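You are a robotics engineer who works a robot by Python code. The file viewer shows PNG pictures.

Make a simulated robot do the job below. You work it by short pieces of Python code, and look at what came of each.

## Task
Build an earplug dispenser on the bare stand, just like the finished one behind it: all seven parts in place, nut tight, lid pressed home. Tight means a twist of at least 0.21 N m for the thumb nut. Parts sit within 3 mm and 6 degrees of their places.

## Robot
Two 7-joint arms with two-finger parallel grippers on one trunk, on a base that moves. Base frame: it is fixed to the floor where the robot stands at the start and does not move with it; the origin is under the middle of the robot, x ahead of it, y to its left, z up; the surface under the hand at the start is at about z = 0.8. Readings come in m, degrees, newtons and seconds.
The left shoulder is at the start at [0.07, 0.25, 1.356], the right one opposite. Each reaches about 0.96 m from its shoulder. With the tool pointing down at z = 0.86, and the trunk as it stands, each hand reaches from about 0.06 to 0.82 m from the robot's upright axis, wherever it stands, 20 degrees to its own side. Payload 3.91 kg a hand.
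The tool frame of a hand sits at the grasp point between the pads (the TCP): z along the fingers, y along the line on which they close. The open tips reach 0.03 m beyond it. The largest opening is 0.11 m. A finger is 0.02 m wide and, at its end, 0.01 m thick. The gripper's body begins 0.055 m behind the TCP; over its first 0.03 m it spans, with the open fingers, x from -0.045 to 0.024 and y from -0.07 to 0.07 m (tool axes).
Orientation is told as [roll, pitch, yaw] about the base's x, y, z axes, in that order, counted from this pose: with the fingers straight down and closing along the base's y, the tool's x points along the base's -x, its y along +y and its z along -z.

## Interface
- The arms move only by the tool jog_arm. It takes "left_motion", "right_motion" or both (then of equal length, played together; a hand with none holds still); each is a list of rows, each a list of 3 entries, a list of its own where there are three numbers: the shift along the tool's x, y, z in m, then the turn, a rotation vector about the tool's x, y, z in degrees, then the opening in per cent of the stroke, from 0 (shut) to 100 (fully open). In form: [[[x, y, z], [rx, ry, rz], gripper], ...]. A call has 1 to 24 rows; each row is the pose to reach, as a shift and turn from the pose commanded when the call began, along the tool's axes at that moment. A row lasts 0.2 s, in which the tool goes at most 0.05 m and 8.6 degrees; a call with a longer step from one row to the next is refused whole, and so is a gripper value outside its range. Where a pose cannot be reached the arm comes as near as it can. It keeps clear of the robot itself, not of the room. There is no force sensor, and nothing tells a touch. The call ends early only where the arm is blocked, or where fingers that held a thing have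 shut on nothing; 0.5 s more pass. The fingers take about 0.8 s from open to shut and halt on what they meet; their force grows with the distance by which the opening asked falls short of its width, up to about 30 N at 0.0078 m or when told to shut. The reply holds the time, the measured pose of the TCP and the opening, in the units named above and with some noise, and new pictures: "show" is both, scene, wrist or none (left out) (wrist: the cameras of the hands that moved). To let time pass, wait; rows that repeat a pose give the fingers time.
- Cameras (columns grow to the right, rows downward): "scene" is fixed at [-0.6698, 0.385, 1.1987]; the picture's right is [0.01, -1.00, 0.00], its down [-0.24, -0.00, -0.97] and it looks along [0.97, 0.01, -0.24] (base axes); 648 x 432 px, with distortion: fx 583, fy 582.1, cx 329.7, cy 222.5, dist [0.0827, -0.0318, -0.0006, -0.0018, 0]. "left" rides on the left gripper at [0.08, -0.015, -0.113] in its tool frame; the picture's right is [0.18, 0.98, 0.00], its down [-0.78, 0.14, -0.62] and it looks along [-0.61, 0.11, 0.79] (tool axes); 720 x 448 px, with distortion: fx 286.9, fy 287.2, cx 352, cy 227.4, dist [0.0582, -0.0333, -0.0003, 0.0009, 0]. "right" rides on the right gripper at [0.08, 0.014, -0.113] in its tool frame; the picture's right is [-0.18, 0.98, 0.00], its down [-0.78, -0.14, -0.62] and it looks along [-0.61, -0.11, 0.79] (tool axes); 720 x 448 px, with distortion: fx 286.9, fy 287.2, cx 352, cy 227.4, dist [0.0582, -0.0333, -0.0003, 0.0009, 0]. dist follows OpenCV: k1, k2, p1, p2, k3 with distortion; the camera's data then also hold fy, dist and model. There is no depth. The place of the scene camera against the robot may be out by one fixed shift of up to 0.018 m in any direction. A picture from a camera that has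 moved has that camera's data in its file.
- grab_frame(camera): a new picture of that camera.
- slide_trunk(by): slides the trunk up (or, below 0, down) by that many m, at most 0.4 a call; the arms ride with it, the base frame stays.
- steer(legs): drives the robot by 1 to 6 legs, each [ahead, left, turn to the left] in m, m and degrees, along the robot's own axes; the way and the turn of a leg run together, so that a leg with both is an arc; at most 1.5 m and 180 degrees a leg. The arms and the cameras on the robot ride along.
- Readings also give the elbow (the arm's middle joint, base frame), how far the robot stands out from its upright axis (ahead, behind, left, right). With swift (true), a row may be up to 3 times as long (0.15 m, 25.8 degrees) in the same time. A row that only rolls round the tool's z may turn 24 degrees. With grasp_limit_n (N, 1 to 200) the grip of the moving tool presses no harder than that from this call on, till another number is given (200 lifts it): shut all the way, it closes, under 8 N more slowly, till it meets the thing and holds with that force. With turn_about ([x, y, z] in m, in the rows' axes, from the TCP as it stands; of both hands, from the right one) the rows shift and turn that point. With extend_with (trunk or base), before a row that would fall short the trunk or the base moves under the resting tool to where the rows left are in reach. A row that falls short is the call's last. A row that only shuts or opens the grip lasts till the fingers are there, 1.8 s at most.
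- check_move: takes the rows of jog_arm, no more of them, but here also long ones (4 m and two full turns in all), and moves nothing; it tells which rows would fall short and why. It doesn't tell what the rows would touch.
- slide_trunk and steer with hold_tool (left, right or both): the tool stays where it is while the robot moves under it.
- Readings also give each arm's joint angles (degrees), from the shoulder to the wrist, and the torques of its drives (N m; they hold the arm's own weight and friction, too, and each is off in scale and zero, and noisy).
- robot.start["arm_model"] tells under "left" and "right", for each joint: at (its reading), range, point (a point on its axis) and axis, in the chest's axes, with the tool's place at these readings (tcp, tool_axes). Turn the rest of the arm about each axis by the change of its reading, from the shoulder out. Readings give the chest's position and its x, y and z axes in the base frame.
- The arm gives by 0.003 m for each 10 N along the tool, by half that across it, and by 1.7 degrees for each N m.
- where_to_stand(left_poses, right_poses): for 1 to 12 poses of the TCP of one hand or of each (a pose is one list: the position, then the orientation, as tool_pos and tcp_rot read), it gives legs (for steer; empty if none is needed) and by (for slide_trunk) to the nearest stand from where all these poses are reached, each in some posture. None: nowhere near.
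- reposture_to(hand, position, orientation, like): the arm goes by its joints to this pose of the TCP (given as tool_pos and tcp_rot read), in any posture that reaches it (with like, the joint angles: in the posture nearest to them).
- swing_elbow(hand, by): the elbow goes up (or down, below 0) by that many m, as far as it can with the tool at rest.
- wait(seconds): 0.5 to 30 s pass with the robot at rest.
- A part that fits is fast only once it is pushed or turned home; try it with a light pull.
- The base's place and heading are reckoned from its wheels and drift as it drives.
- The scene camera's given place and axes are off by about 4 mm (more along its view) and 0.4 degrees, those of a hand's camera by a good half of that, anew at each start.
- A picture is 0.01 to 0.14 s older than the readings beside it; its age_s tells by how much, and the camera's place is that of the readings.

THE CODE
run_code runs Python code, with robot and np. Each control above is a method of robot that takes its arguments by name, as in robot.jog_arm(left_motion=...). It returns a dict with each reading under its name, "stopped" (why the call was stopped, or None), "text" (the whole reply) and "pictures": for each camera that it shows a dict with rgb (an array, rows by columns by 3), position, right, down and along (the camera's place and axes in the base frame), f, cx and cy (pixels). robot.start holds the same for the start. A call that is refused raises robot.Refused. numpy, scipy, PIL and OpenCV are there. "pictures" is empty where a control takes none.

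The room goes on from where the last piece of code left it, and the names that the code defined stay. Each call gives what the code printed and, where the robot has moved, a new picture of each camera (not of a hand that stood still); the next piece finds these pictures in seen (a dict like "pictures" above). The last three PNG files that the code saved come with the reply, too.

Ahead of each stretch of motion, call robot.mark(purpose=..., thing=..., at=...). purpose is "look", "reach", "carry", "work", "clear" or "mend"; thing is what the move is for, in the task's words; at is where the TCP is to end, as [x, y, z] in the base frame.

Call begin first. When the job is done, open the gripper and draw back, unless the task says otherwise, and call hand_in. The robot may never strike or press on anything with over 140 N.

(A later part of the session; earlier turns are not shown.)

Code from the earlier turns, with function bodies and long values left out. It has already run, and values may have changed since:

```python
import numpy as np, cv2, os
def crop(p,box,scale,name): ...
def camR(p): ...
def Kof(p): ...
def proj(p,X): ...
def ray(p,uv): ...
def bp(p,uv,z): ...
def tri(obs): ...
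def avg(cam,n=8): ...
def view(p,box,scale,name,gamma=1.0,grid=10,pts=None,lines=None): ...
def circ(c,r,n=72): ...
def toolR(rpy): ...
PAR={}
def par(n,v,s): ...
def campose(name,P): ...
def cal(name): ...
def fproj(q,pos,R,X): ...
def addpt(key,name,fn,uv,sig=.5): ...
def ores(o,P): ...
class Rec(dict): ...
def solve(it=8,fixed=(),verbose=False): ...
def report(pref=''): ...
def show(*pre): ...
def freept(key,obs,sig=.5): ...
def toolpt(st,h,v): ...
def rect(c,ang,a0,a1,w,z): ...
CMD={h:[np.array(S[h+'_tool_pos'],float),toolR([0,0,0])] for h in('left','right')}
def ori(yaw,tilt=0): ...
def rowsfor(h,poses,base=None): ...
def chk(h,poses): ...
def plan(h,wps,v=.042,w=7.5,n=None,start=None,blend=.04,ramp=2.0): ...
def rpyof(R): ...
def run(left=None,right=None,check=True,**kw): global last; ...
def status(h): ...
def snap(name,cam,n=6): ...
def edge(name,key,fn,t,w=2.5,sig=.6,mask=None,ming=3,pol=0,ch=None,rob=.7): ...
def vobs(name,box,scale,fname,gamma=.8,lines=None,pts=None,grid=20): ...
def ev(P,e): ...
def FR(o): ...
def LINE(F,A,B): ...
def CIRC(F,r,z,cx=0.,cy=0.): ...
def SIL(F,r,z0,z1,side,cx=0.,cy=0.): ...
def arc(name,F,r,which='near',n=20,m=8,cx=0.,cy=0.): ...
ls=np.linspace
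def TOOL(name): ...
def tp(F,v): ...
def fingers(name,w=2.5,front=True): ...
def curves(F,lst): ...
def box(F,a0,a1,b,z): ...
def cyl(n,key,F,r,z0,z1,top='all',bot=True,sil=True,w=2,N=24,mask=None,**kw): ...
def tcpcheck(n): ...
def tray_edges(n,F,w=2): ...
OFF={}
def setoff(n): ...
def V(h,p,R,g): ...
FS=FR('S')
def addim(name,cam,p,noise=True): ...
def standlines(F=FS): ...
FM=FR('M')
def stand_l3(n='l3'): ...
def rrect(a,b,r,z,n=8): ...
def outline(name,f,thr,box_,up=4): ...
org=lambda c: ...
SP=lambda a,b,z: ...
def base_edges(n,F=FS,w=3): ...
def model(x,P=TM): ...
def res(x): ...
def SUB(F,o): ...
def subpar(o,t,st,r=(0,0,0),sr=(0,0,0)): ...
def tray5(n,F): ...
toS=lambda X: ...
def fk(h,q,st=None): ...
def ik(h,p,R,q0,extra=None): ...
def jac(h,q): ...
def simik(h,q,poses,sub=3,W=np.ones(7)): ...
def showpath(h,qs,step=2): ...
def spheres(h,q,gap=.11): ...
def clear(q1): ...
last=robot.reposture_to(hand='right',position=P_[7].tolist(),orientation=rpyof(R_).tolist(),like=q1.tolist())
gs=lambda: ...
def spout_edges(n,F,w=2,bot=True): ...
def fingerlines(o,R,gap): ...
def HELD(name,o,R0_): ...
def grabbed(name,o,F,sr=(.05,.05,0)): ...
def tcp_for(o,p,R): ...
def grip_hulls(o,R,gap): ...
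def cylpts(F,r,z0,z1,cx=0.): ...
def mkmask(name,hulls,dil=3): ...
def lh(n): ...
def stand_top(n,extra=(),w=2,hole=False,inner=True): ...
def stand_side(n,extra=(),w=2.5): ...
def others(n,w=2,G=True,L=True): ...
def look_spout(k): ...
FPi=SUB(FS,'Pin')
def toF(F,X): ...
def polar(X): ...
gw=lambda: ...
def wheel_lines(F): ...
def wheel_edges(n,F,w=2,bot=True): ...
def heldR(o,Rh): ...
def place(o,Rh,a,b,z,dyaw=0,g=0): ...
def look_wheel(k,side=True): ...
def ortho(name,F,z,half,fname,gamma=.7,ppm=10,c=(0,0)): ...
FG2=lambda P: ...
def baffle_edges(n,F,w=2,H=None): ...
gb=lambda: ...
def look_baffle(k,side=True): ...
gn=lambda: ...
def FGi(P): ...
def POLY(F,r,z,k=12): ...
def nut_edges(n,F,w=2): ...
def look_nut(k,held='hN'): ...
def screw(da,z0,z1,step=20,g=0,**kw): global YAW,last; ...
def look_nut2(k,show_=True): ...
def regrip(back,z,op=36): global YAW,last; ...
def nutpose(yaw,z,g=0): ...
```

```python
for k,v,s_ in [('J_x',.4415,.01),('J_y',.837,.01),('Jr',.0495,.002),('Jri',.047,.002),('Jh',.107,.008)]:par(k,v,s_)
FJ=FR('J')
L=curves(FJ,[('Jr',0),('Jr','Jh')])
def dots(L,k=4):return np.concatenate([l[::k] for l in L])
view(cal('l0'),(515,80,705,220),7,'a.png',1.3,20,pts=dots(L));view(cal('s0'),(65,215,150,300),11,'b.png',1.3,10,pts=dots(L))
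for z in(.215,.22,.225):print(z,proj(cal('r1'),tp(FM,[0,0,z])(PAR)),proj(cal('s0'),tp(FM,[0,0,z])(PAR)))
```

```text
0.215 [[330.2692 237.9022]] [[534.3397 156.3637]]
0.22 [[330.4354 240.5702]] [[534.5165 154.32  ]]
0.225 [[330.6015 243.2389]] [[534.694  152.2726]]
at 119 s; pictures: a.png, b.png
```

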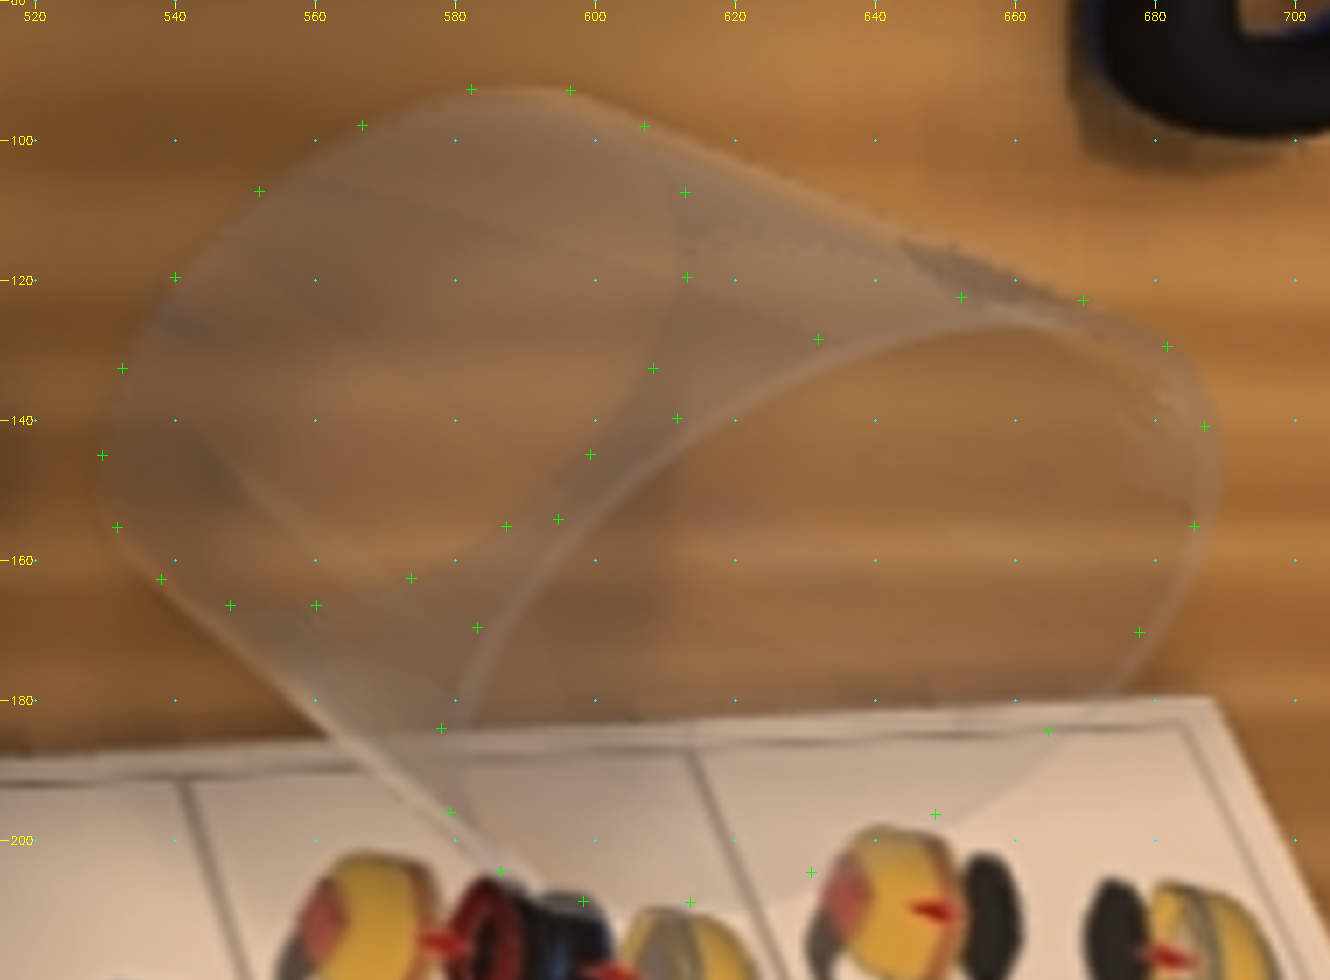

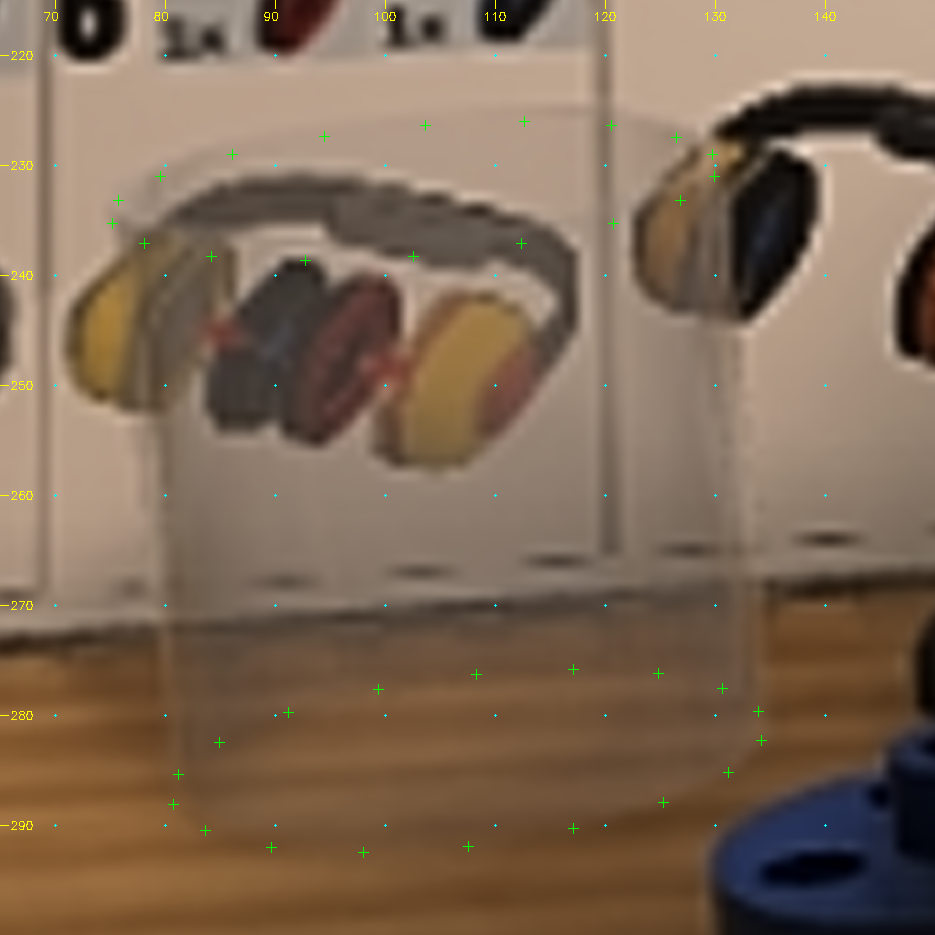

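```python
PAR['Jh']=.11
BL=[-.35,0,1]
def hop_edges(n,F,w=2,ch=BL,mask=None,ming=1.2):
    m=mask or mkmask(n,lh(n),3)
    edge(n,'Jb',CIRC(F,'Jr',0),arc(n,F,'Jr','near',20),w,ch=ch,mask=m,ming=ming)
    edge(n,'Jt',CIRC(F,'Jr','Jh'),arc(n,F,'Jr','far',24),w,ch=ch,mask=m,ming=ming)
    edge(n,'Jbi',CIRC(F,'Jri',0),arc(n,F,'Jri','far',24,20),w,ch=ch,mask=m,ming=ming)
    edge(n,'Jti',CIRC(F,'Jri','Jh'),arc(n,F,'Jri','near',20),w,ch=ch,mask=m,ming=ming)
    for sd in(-1,1):edge(n,f'Js{sd}',SIL(F,'Jr',0,'Jh',sd),ls(.1,.9,10),w,ch=ch,mask=m,ming=ming)
for w in(2.5,1.5):hop_edges('l0',FJ,w,mask=lambda u:u[1]<177);solve(4)
show('J')
c=CMD['left'];o1=(c[0],c[1],42);up=c[0]+[0,0,.035]
robot.mark(purpose='clear',thing='thumb nut',at=up.round(4).tolist())
run(left=[o1]+plan('left',[(up,c[1],50)],v=.025,ramp=1.5,start=o1))
snap('r38','right');snap('l38','left');snap('s38','scene')
Rj=ori(-76);gj=lambda:tp(FJ,[0,0,'Jh-.002'])(PAR)
OFF['left']=(np.array([.002,.001,-.0037]),np.eye(3))
robot.mark(purpose='reach',thing='clear hopper',at=gj().round(4).tolist())
path=plan('left',[V('left',SP(.02,.09,.22),ori(-197),60),V('left',gj()+[0,-.02,.095],ori(-82),100),V('left',gj()+[0,0,.047],Rj,100)],v=.046,w=8,blend=.04)
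run(left=path);print(last['left_elbow'])
snap('l39','left',10);snap('s39','scene')
view(cal('l39'),(220,20,490,270),5,'a.png',1,20,pts=dots(curves(FJ,[('Jr',0),('Jr','Jh')])))
view(cal('s38'),(455,135,575,295),7,'b.png',.7,0);view(cal('r38'),(280,20,640,270),4,'c.png',.6,0)
```

```text
J_x=443.05(0.52); J_y=838.98(0.63); Jr=50.50(0.19); Jri=47.56(0.25); Jh=108.41(0.49)
rows 4 t 121.6 stopped None
left pos [0.4776, 0.0458, 1.009] err mm [-1.  -2.7  2.9] rot [-0.1, 0.1, 146.8] cmd [ -0.24   0.28 146.98] gap 0.056 
   q [83.3, 24.6, -106.6, 109.4, 77.1, -73.9, -125.6] tq [23.36, 0.61, 8.4, 2.66, 0.03, 0.05, -0.18]
r38 mount by reading [  81.3986   13.0868 -113.8314] by cmd [  80.7528   13.9173 -112.7536]
l38 mount by reading [  80.5737  -12.5208 -114.6379] by cmd [  81.6168   -9.7546 -117.2222]
rows 20 t 126.8 stopped None
left pos [0.4422, 0.8379, 0.9541] err mm [-2.8 -2.1  3.6] rot [-0.2, 0.0, -76.1] cmd [  0.   0. -76.] gap 0.1102 
   q [73.7, 75.4, -110.8, 45.9, 114.3, -61.5, -111.1] tq [13.73, 8.84, 5.16, -2.31, 0.08, 0.01, -0.14]
[0.1835, 0.6317, 1.3167]
l39 mount by reading [  81.4838  -14.1241 -113.6514] by cmd [  80.1782  -16.8515 -117.256 ]
at 127 s; pictures: scene, left, a.png, b.png, c.png
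```

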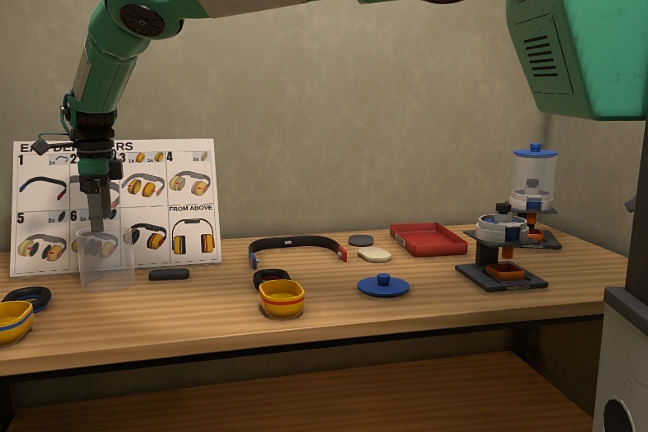

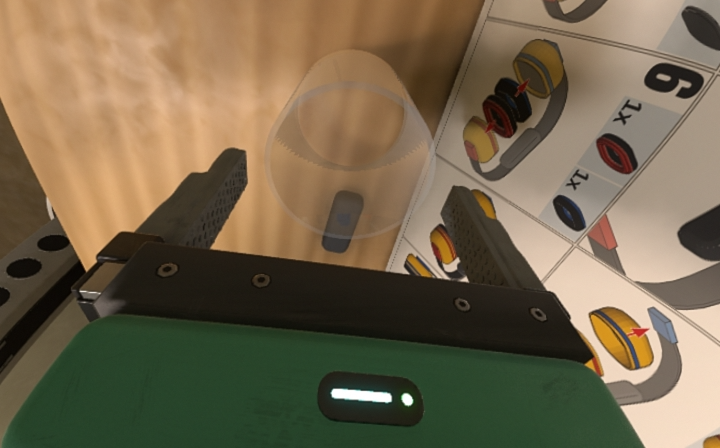

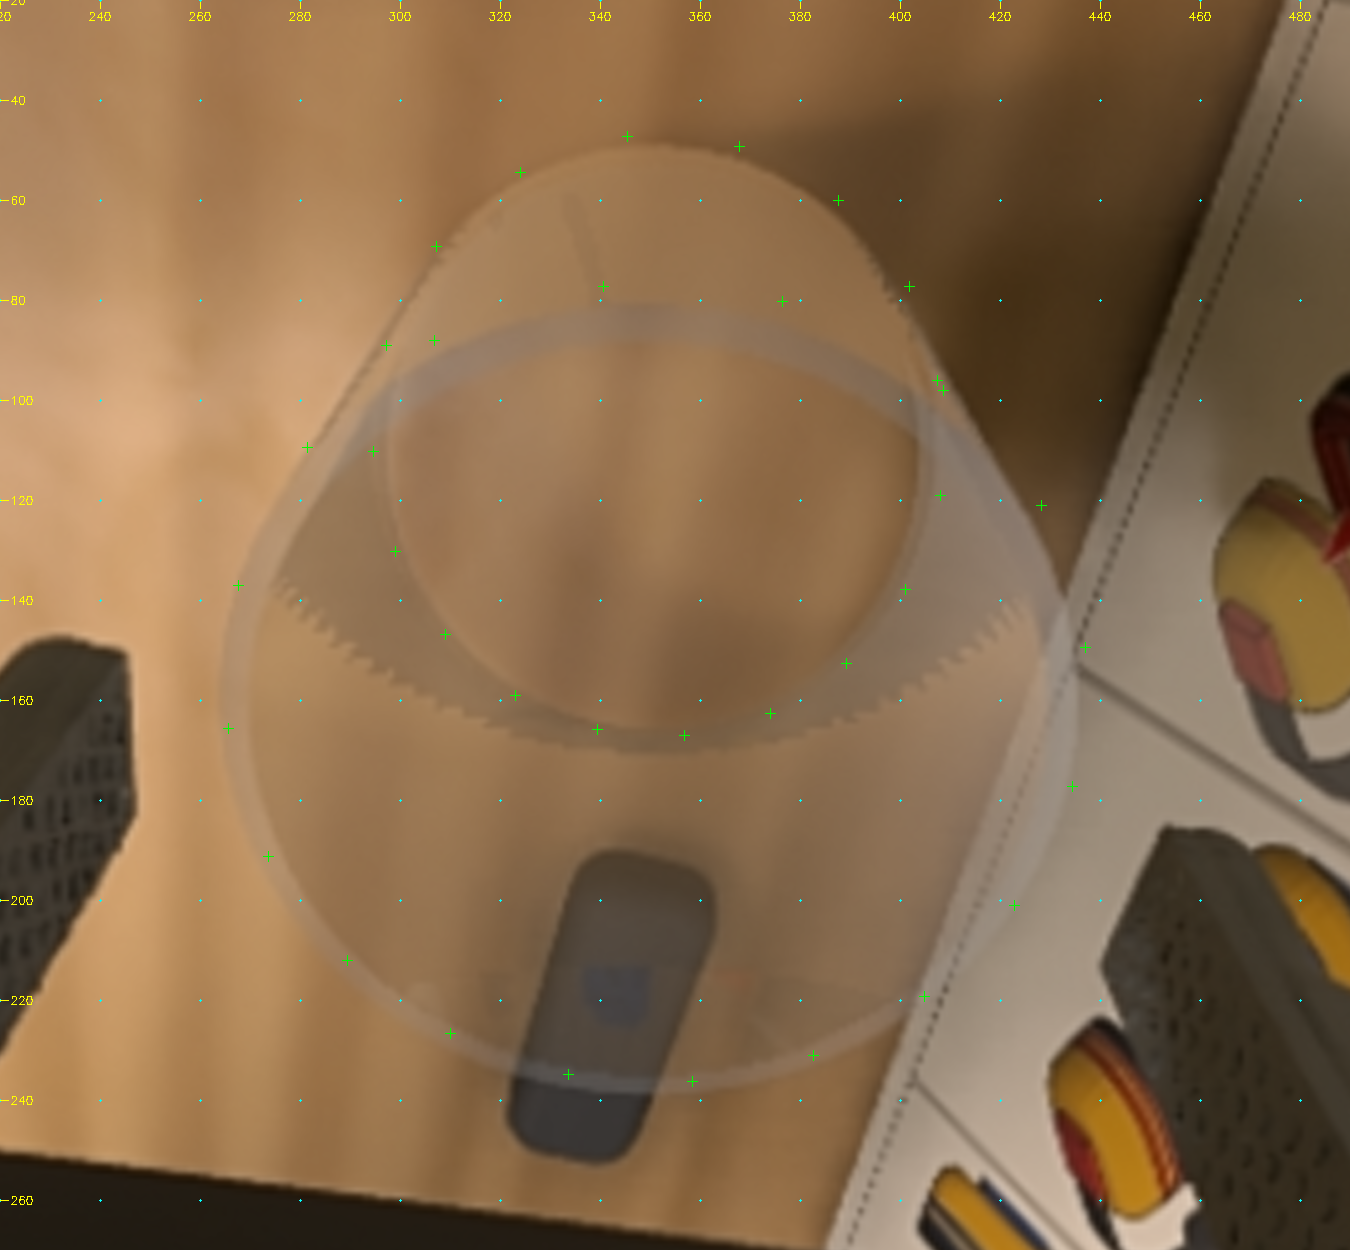

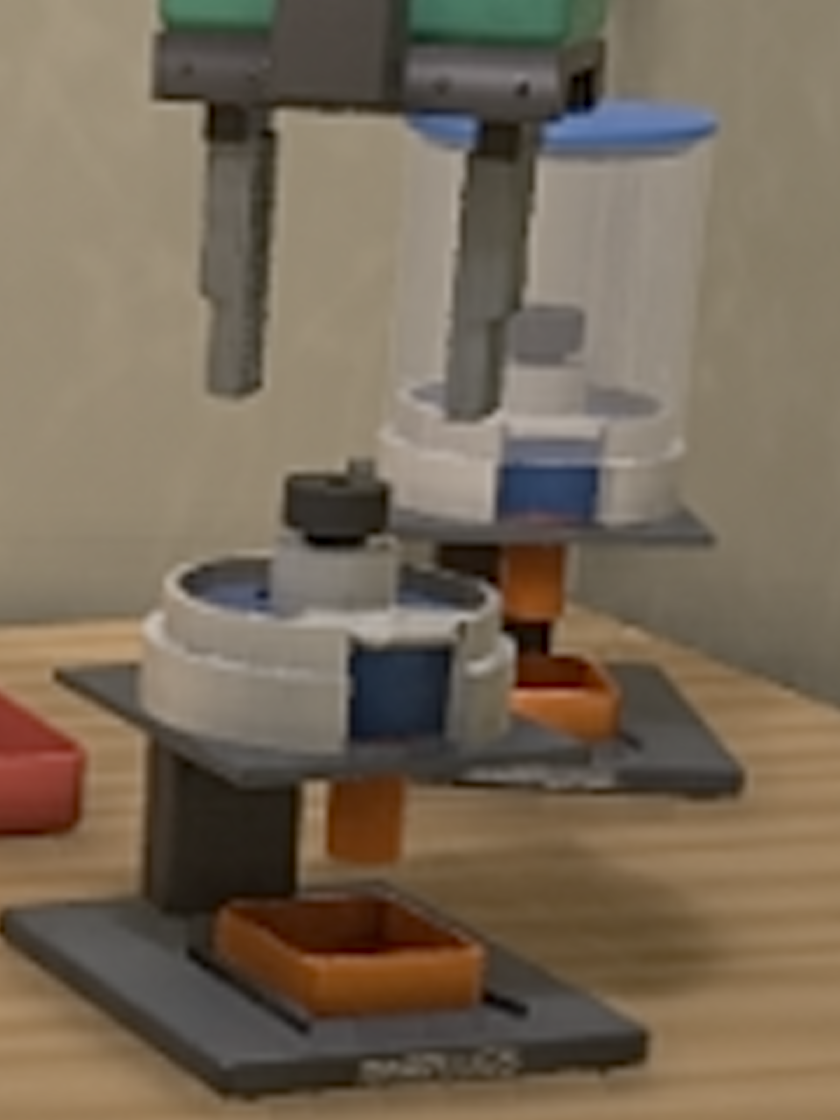

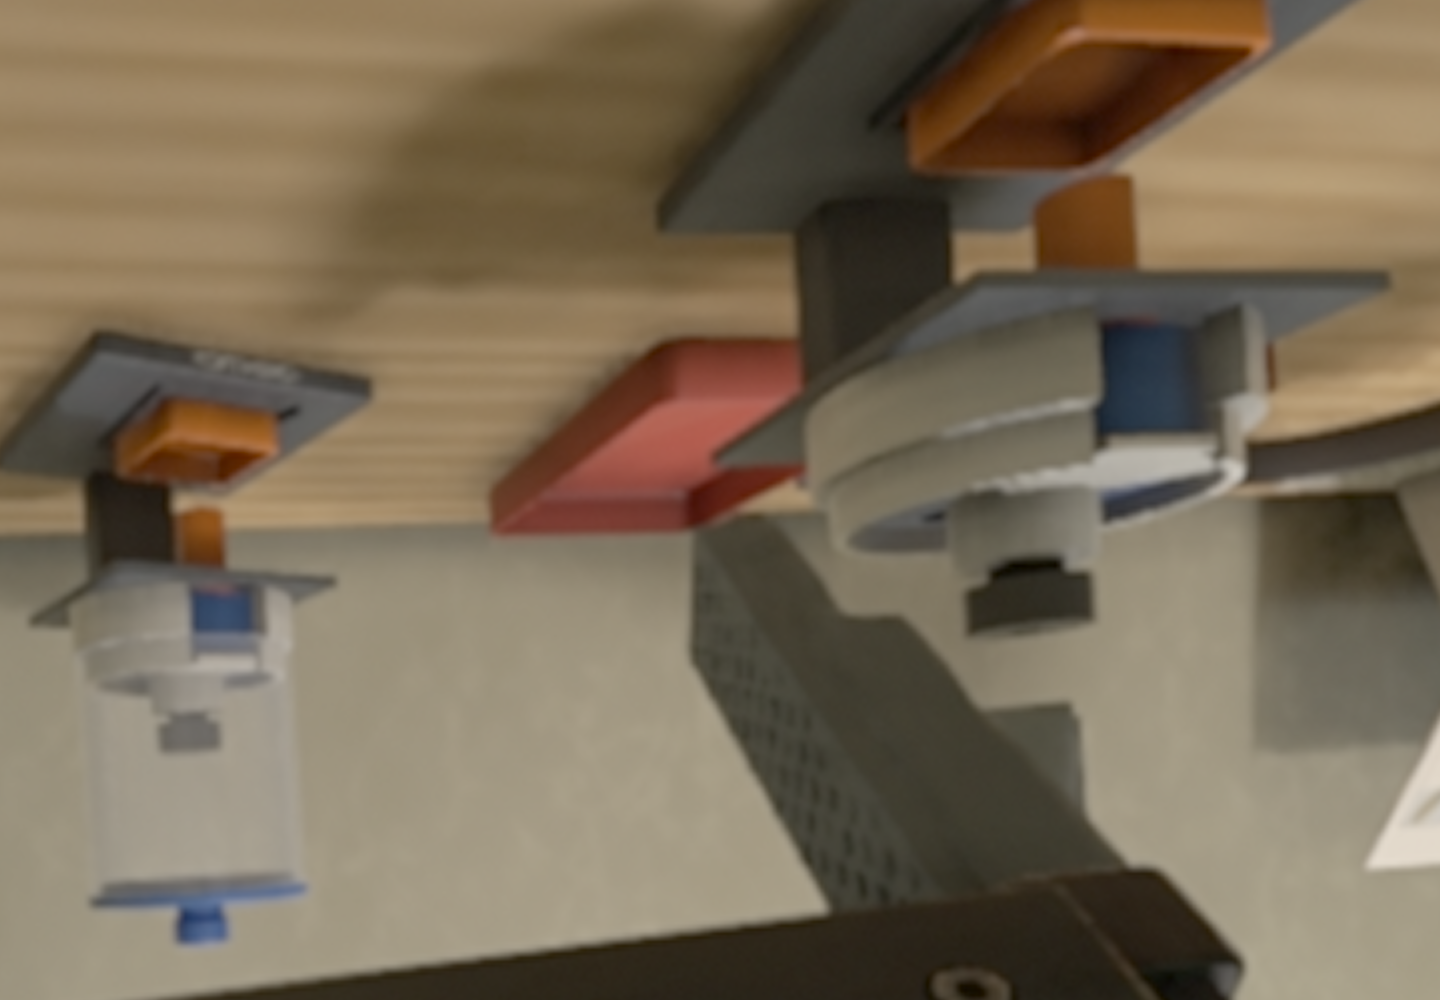

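```python
def hop_edges(n,F,w=2,ch=BL,mask=None,ming=1.2,bottom=True):
    m0=mkmask(n,lh(n),3);m=(lambda u:m0(u) and mask(u)) if mask else m0
    edge(n,'Jt',CIRC(F,'Jr','Jh'),ls(0,352.5,48),w,ch=ch,mask=m,ming=ming,pol=1)
    edge(n,'Jti',CIRC(F,'Jri','Jh'),ls(0,352.5,48),w,ch=ch,mask=m,ming=ming,pol=-1)
    if bottom:
        edge(n,'Jb',CIRC(F,'Jr',0),arc(n,F,'Jr','near',20),w,mask=m,ming=2)
        edge(n,'Jbi',CIRC(F,'Jri',0),arc(n,F,'Jri','far',24,20),w,mask=m,ming=2)
for w in(5,3,1.5):hop_edges('l39',FJ,w,mask=lambda u:u[0]<432-(u[1]-140)*.37-4);solve(5)
for w in(2,1.5):hop_edges('l0',FJ,w,mask=lambda u:u[1]<177);solve(5)
show('J','l39');report('l39');o,R=tcpcheck('l39');setoff('l39');print('hopper in tool',R.T@(gj()-o)*1000)
vobs('l39',(220,20,490,270),4.5,'a.png',1)
```

```text
J_x=442.73(0.40); J_y=837.88(0.41); Jr=50.33(0.10); Jri=46.95(0.10); Jh=108.72(0.21); l39_t0=0.21(0.43); l39_r0=0.32(1.00); l39_t1=-0.72(0.39); l39_r1=0.62(1.34); l39_t2=0.23(0.44); l39_r2=0.30(1.54)
('l39', 'Jt') 37 mean -0.02 rms 0.63
('l39', 'Jti') 38 mean -0.03 rms 0.28
('l39', 'Jb') 20 mean -0.05 rms 0.44
('l39', 'Jbi') 24 mean 0.10 rms 0.32
l39 TCP by vision [0.4425 0.8401 0.9547] minus reading mm [0.3427 2.184  0.6493] rpy [ -0.0347   0.0702 -76.203 ]
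offset cmd-vision mm [ 2.5051 -0.1039 -4.2053] deg [-0.0598 -0.0505  0.203 ]
hopper in tool [-2.2393 -0.3153 47.1602]
at 127 s; pictures: a.png
```

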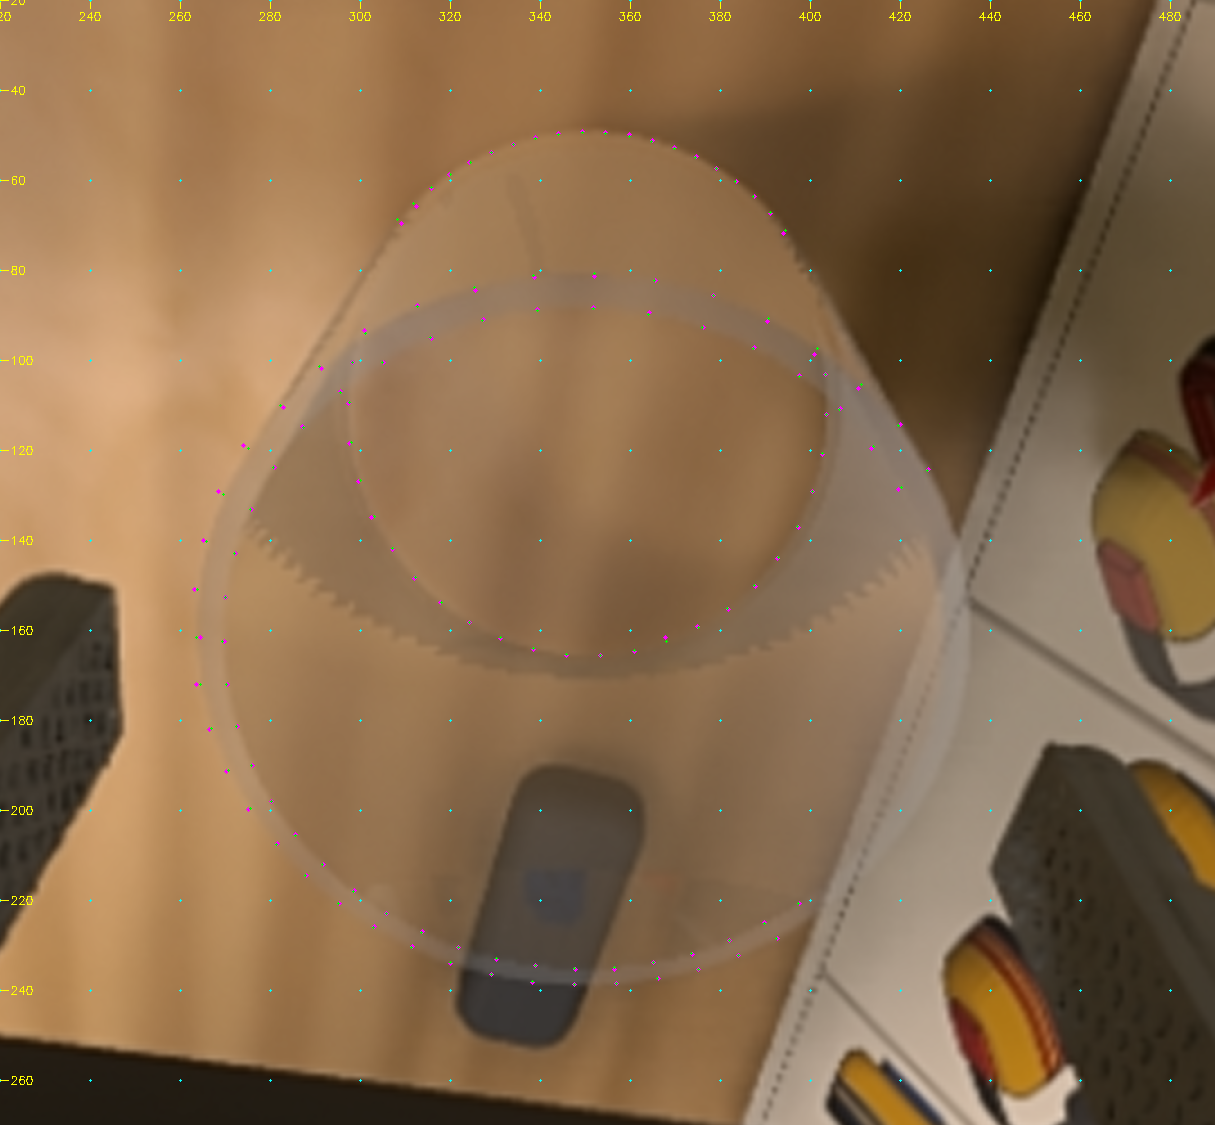

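```python
path=plan('left',[V('left',gj()+[0,0,.03],Rj,100),V('left',gj(),Rj,100)],v=.018,ramp=1.5)
path+=[(path[-1][0],path[-1][1],0)]
run(left=path,grasp_limit_n=20)
snap('l40','left',10)
RhJ=grabbed('l40','hJ',FJ,sr=(.005,.005,0))
for w in(5,3,1.5):hop_edges('l40',HELD('l40','hJ',RhJ),w);solve(4)
show('hJ');report('l40');o,R=tcpcheck('l40');setoff('l40');print(HELD('l40','hJ',RhJ)(PAR),FJ(PAR)[0])
vobs('l40',(220,20,490,270),4.5,'a.png',1)
```

```text
rows 6 t 129.1 stopped None
left pos [0.4432, 0.8365, 0.9052] err mm [-2.  -1.3  1.8] rot [-0.1, -0.2, -75.7] cmd [  0.03  -0.07 -75.8 ] gap 0.0991 
   q [65.0, 70.7, -108.6, 39.5, 120.5, -57.9, -114.5] tq [13.9, 11.91, 4.4, -2.91, 0.11, -0.05, -0.17]
l40 mount by reading [  77.9407  -15.6275 -113.9457] by cmd [  77.4287  -17.7776 -115.6245]
hJ_x=1.73(0.20); hJ_y=-0.27(0.12); hJ_z=105.64(0.49); hJ_rx=-1.48(1.05); hJ_ry=2.06(1.23); hJ_rz=0.00(0.00)
('l40', 'Jt') 19 mean -0.02 rms 0.80
('l40', 'Jti') 19 mean -0.03 rms 0.23
('l40', 'Jb') 20 mean -0.06 rms 0.35
('l40', 'Jbi') 24 mean 0.08 rms 0.47
l40 TCP by vision [0.4429 0.8342 0.9069] minus reading mm [-0.2677 -2.3214  1.7396] rpy [  0.0249  -0.251  -75.7839]
offset cmd-vision mm [ 2.3019  3.601  -3.5583] deg [ 0.1775  0.0351 -0.0131]
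(array([0.4424, 0.8353, 0.8013]), array([[ 1.    , -0.    ,  0.0021],
       [-0.    ,  1.    ,  0.0015],
       [-0.0021, -0.0015,  1.    ]])) [0.4427 0.8379 0.8009]
at 129 s; pictures: scene, left, a.png
```

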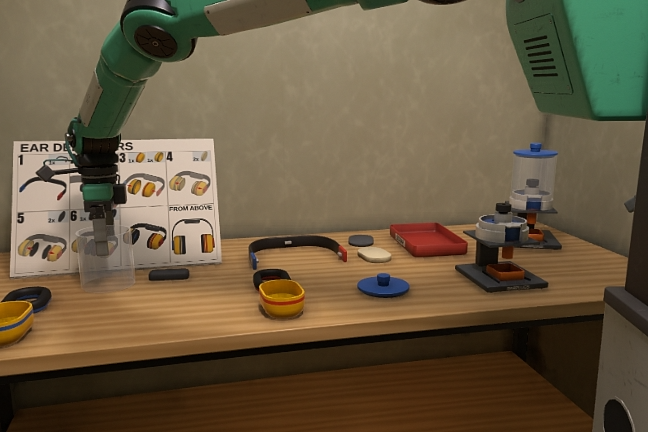

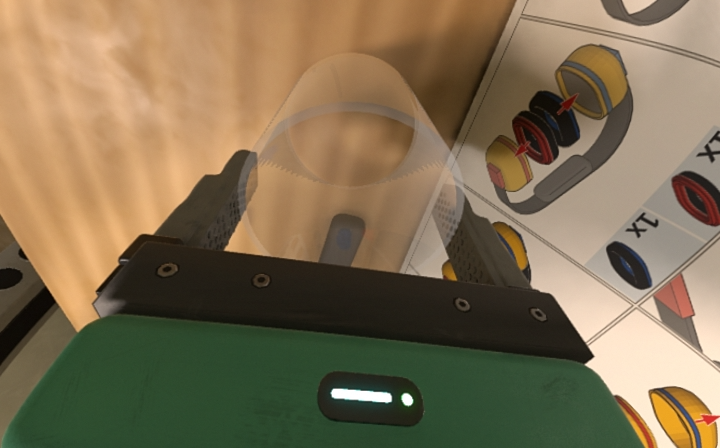

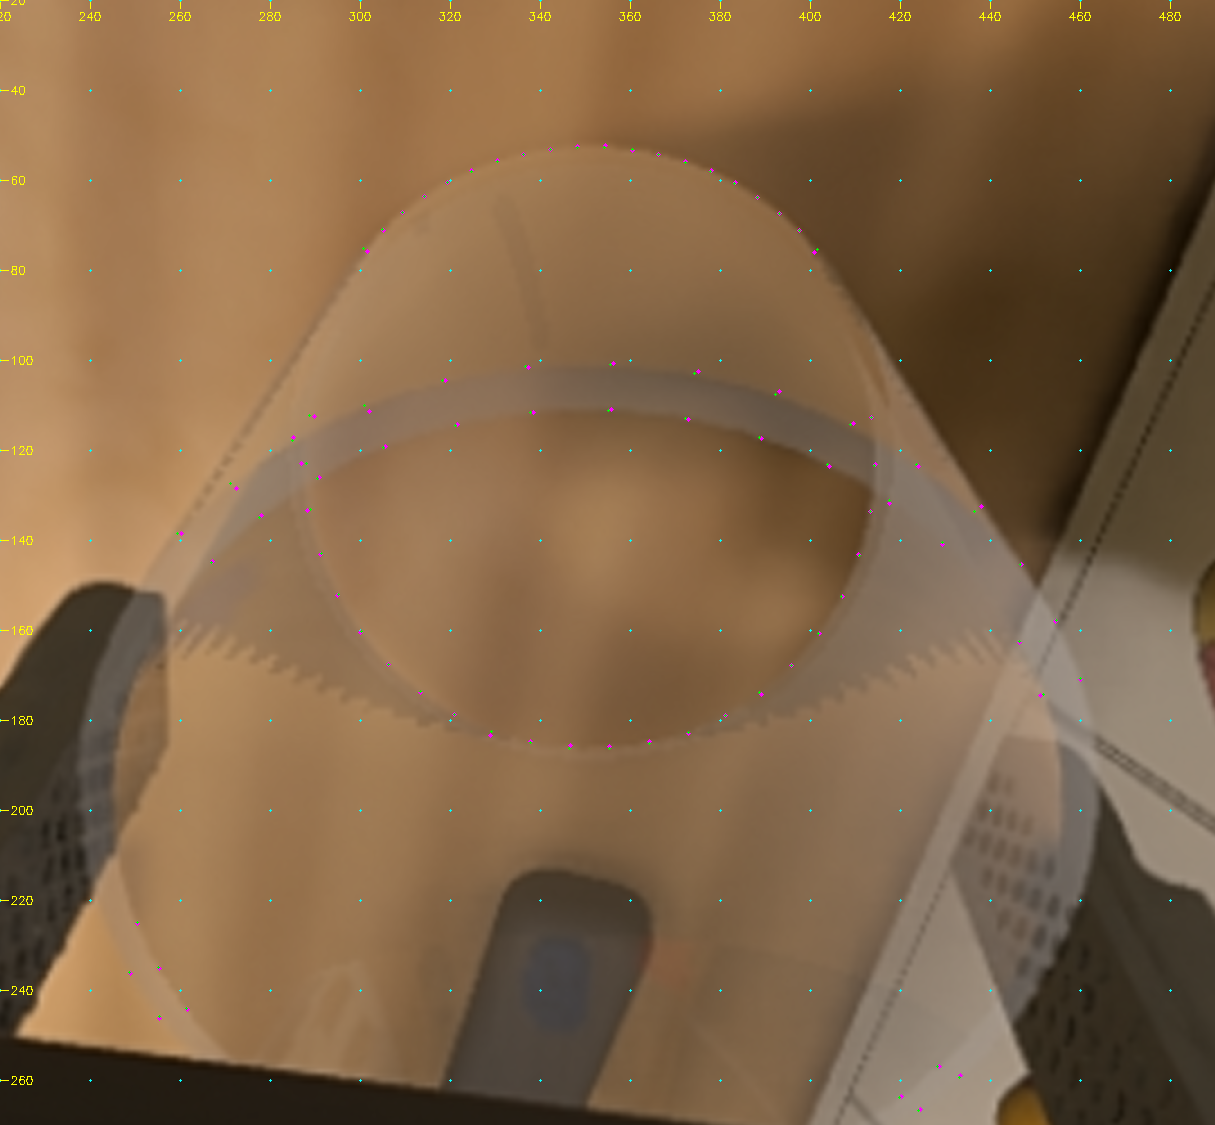

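```python
c=CMD['left'];dyJ=-np.degrees(PAR['S_a'])
OFF['left']=(np.array([.0015,.0018,-.0042]),np.eye(3))
robot.mark(purpose='carry',thing='clear hopper',at=SP(0,0,.217).round(4).tolist())
w1=(c[0]+[-.004,-.008,.075],c[1],0)
path=plan('left',[w1,place('hJ',RhJ,0.01,.14,.18,dyJ),place('hJ',RhJ,0,.003,.183,dyJ),place('hJ',RhJ,0,0,.133,dyJ)],v=.044,blend=.035)
print(len(path),toS([p[0] for p in path[-8:]])-[0,0,.1015])
run(left=path)
def look_hop(k,bottom=True):
    l,r=f'l{k}',f'r{k}';snap(l,'left',10);snap(r,'right',10);o=f'hJ{k}'
    subpar(o,[PAR['hJ_'+a] for a in'xyz'],(.001,.0002,.0003),r=[PAR['hJ_r'+a] for a in'xyz'],sr=(.01,.01,0));FH=HELD(l,o,RhJ)
    for w in(2.5,1.5,1.2):
        O,R=FGi(PAR);bl=O+np.array([[x,y,z] for x,y in[(0,0),(.0265,.0315),(.0265,-.0315),(.044,.0145),(.044,-.0145),(.036,.022),(.036,-.022)] for z in(0,.003)])@R.T
        ex=[cylpts(FGi,'Gr',0,'Gh'),bl,cylpts(FS,'Nr',.14,.158)]
        stand_top(l,ex,w);hop_edges(l,FH,w,bottom=False);others(l,w,G=False);stand_side(r,ex+lh(l)+[cylpts(FPi,'Pr',0,.03)],w)
        solve(4)
    show(l+'_','hJ_',o+'_');tcpcheck(l);setoff(l)
    for F in(HELD(l,'hJ',RhJ),FH):print('hopper bottom',toS(F(PAR)[0])*1000,'top',toS(tp(F,[0,0,'Jh'])(PAR))*1000)
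    F=HELD(l,'hJ',RhJ)
    vobs(l,(230,10,480,270),4.5,'a.png',.8,pts=dots(curves(F,[('Jr',0)]),6));view(cal(r),(460,80,640,250),6,'b.png',.8,0,pts=dots(curves(F,[('Jr',0),('Jr','Jh')]),6))
look_hop(41);report('l41')
```

```text
23 [[0.0278 0.2114 0.1681]
 [0.0184 0.1694 0.1751]
 [0.0114 0.1269 0.1798]
 [0.0077 0.0835 0.1812]
 [0.0046 0.04   0.1821]
 [0.0021 0.0059 0.173 ]
 [0.0019 0.0007 0.1438]
 [0.0019 0.     0.1329]]
rows 23 t 134.8 stopped None
left pos [0.4756, 0.0436, 1.0384] err mm [-2.8 -3.8  3.1] rot [-0.1, -0.1, -75.7] cmd [  0.16  -0.2  -75.78] gap 0.0991 
   q [84.3, 25.4, -103.1, 111.0, 79.3, -77.2, 11.8] tq [23.95, 1.3, 9.02, 2.72, 0.17, -0.02, -0.21]
l41 mount by reading [  80.9454  -14.0869 -114.117 ] by cmd [  77.7419  -17.3412 -117.4054]
r41 mount by reading [  78.7926   14.4891 -112.8832] by cmd [  79.0694   13.982  -112.2616]
hJ_x=1.73(0.18); hJ_y=-0.27(0.11); hJ_z=105.59(0.33); hJ_rx=-1.53(1.05); hJ_ry=1.92(1.22); hJ_rz=0.00(0.00); l41_t0=-0.45(0.37); l41_r0=-0.14(1.25); l41_t1=0.64(0.34); l41_r1=-0.24(1.35); l41_t2=0.29(0.29); l41_r2=-0.43(1.40); hJ41_x=1.69(0.60); hJ41_y=-0.28(0.18); hJ41_z=105.64(0.26); hJ41_rx=-1.46(4.98); hJ41_ry=1.99(2.03); hJ41_rz=0.00(0.00)
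l41 TCP by vision [0.476  0.0436 1.0405] minus reading mm [0.444  0.0093 2.1313] rpy [  0.0659  -0.1984 -75.8082]
offset cmd-vision mm [ 2.3746  3.776  -5.2187] deg [ 0.0237 -0.0911  0.0241]
hopper bottom [[ -1.5301  -1.7676 134.0481]] top [[ -1.3651  -1.7557 242.6889]]
hopper bottom [[ -1.5386  -1.8102 133.9982]] top [[ -1.3676  -1.8074 242.639 ]]
('l41', 'Ri') 49 mean 0.01 rms 0.33
('l41', 'Ro2') 41 mean 0.04 rms 0.56
('l41', 'Dl') 7 mean 0.32 rms 0.49
('l41', 'Dr') 3 mean 0.35 rms 0.58
('l41', 'Df') 3 mean -0.25 rms 0.29
('l41', 'Dk') 7 mean 0.22 rms 0.33
('l41', 'Bf2') 8 mean -0.24 rms 0.43
('l41', 'Bl2') 8 mean 0.30 rms 0.38
('l41', 'Jt') 18 mean 0.13 rms 0.60
('l41', 'Jti') 18 mean -0.07 rms 0.19
('l41', 'Lt') 1 mean -0.36 rms 0.36
at 135 s; pictures: scene, left, a.png, b.png
```

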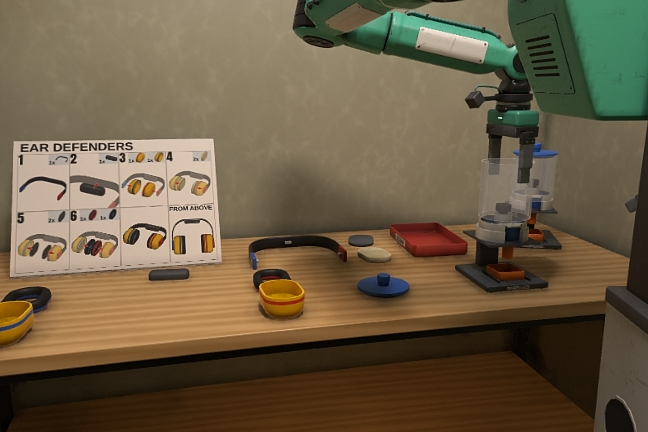

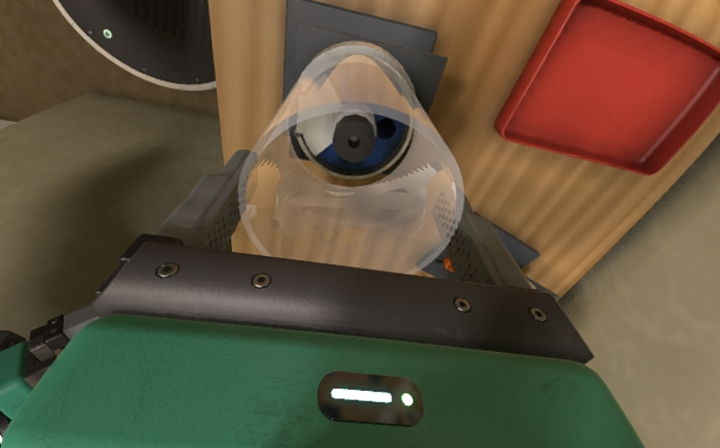

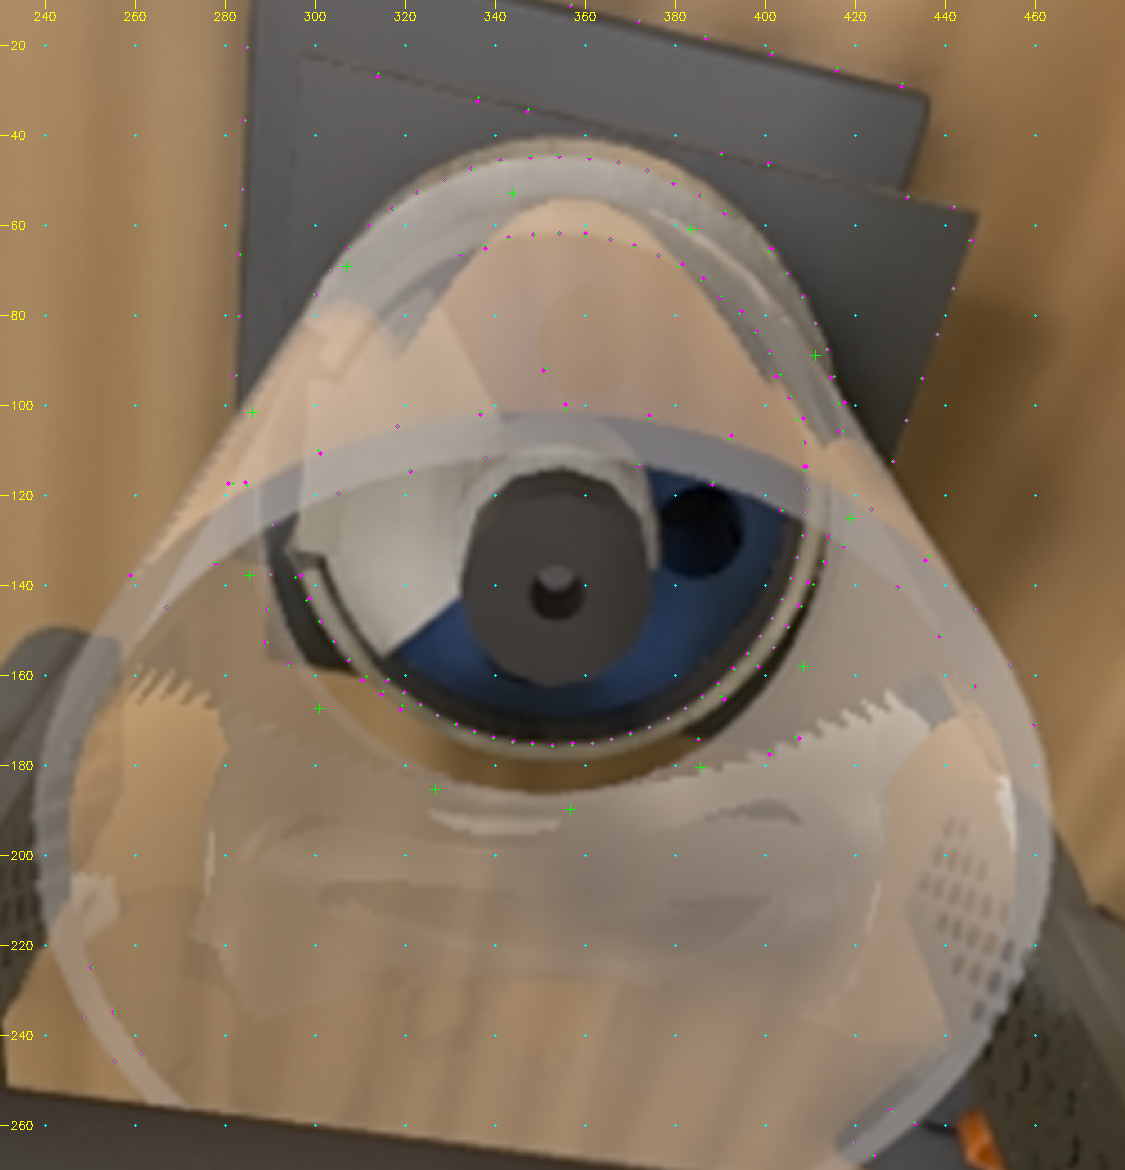

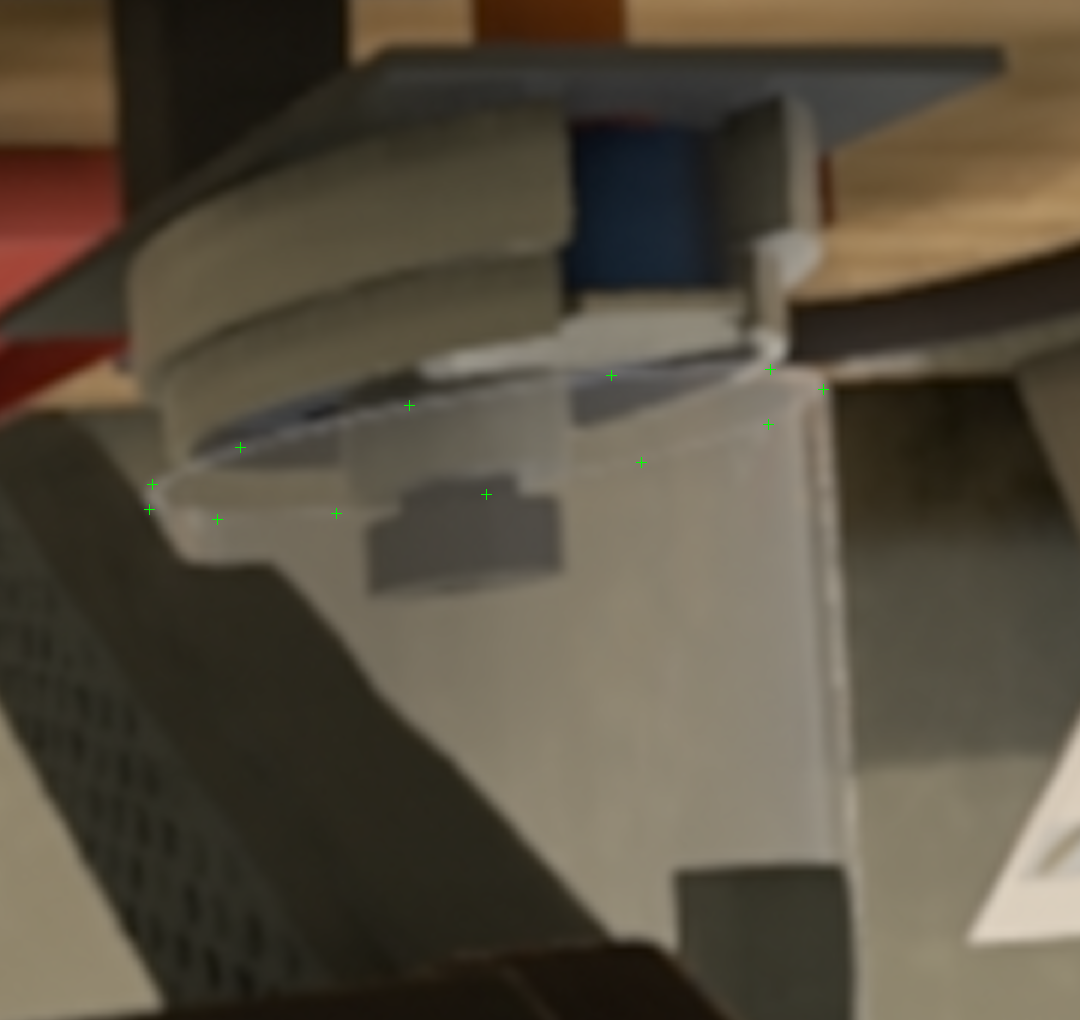

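```python
import inspect
robot.mark(purpose='carry',thing='hopper',at=[float(x) for x in SP(0,0,.2165)])
run(left=[place('hJ',RhJ,-.0001,-.0001,z,dyJ) for z in (.133,.130,.127,.124,.121)])
look_hop(42)
print(last['left_joint torques'] if 'left_joint torques' in last else last.keys())
```

```text
rows 5 t 136.1 stopped None
left pos [0.4775, 0.0485, 1.024] err mm [-1.8 -0.8  1.7] rot [-0.1, -0.1, -75.7] cmd [  0.25  -0.19 -75.77] gap 0.0991 
   q [83.1, 25.5, -103.9, 110.3, 77.9, -76.3, 11.3] tq [24.69, 1.02, 9.44, 2.6, 0.09, -0.02, -0.2]
l42 mount by reading [  79.3486  -15.1136 -114.5125] by cmd [  78.8018  -16.4024 -116.4724]
r42 mount by reading [  78.7669   14.5278 -113.0167] by cmd [  79.0694   13.982  -112.2616]
hJ_x=1.73(0.18); hJ_y=-0.27(0.11); hJ_z=105.57(0.28); hJ_rx=-1.64(1.04); hJ_ry=1.81(1.22); hJ_rz=0.00(0.00); l42_t0=-0.16(0.35); l42_r0=-0.20(1.24); l42_t1=0.44(0.33); l42_r1=-0.04(1.36); l42_t2=0.43(0.28); l42_r2=-0.36(1.38); hJ42_x=1.69(0.59); hJ42_y=-0.26(0.18); hJ42_z=105.61(0.23); hJ42_rx=-1.84(4.83); hJ42_ry=1.37(2.03); hJ42_rz=0.00(0.00)
l42 TCP by vision [0.4775 0.0467 1.0264] minus reading mm [ 0.0182 -1.821   2.399 ] rpy [  0.0429  -0.2668 -75.8713]
offset cmd-vision mm [ 1.7397  2.6172 -4.1345] deg [ 0.1223 -0.1797  0.1065]
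hopper bottom [[  0.5807   0.6815 119.9256]] top [[  0.7804   0.8369 228.5428]]
hopper bottom [[  0.5901   0.6413 119.8886]] top [[  0.7483   0.8288 228.5059]]
[24.69, 1.02, 9.44, 2.6, 0.09, -0.02, -0.2]
at 136 s; pictures: scene, left, a.png, b.png
```

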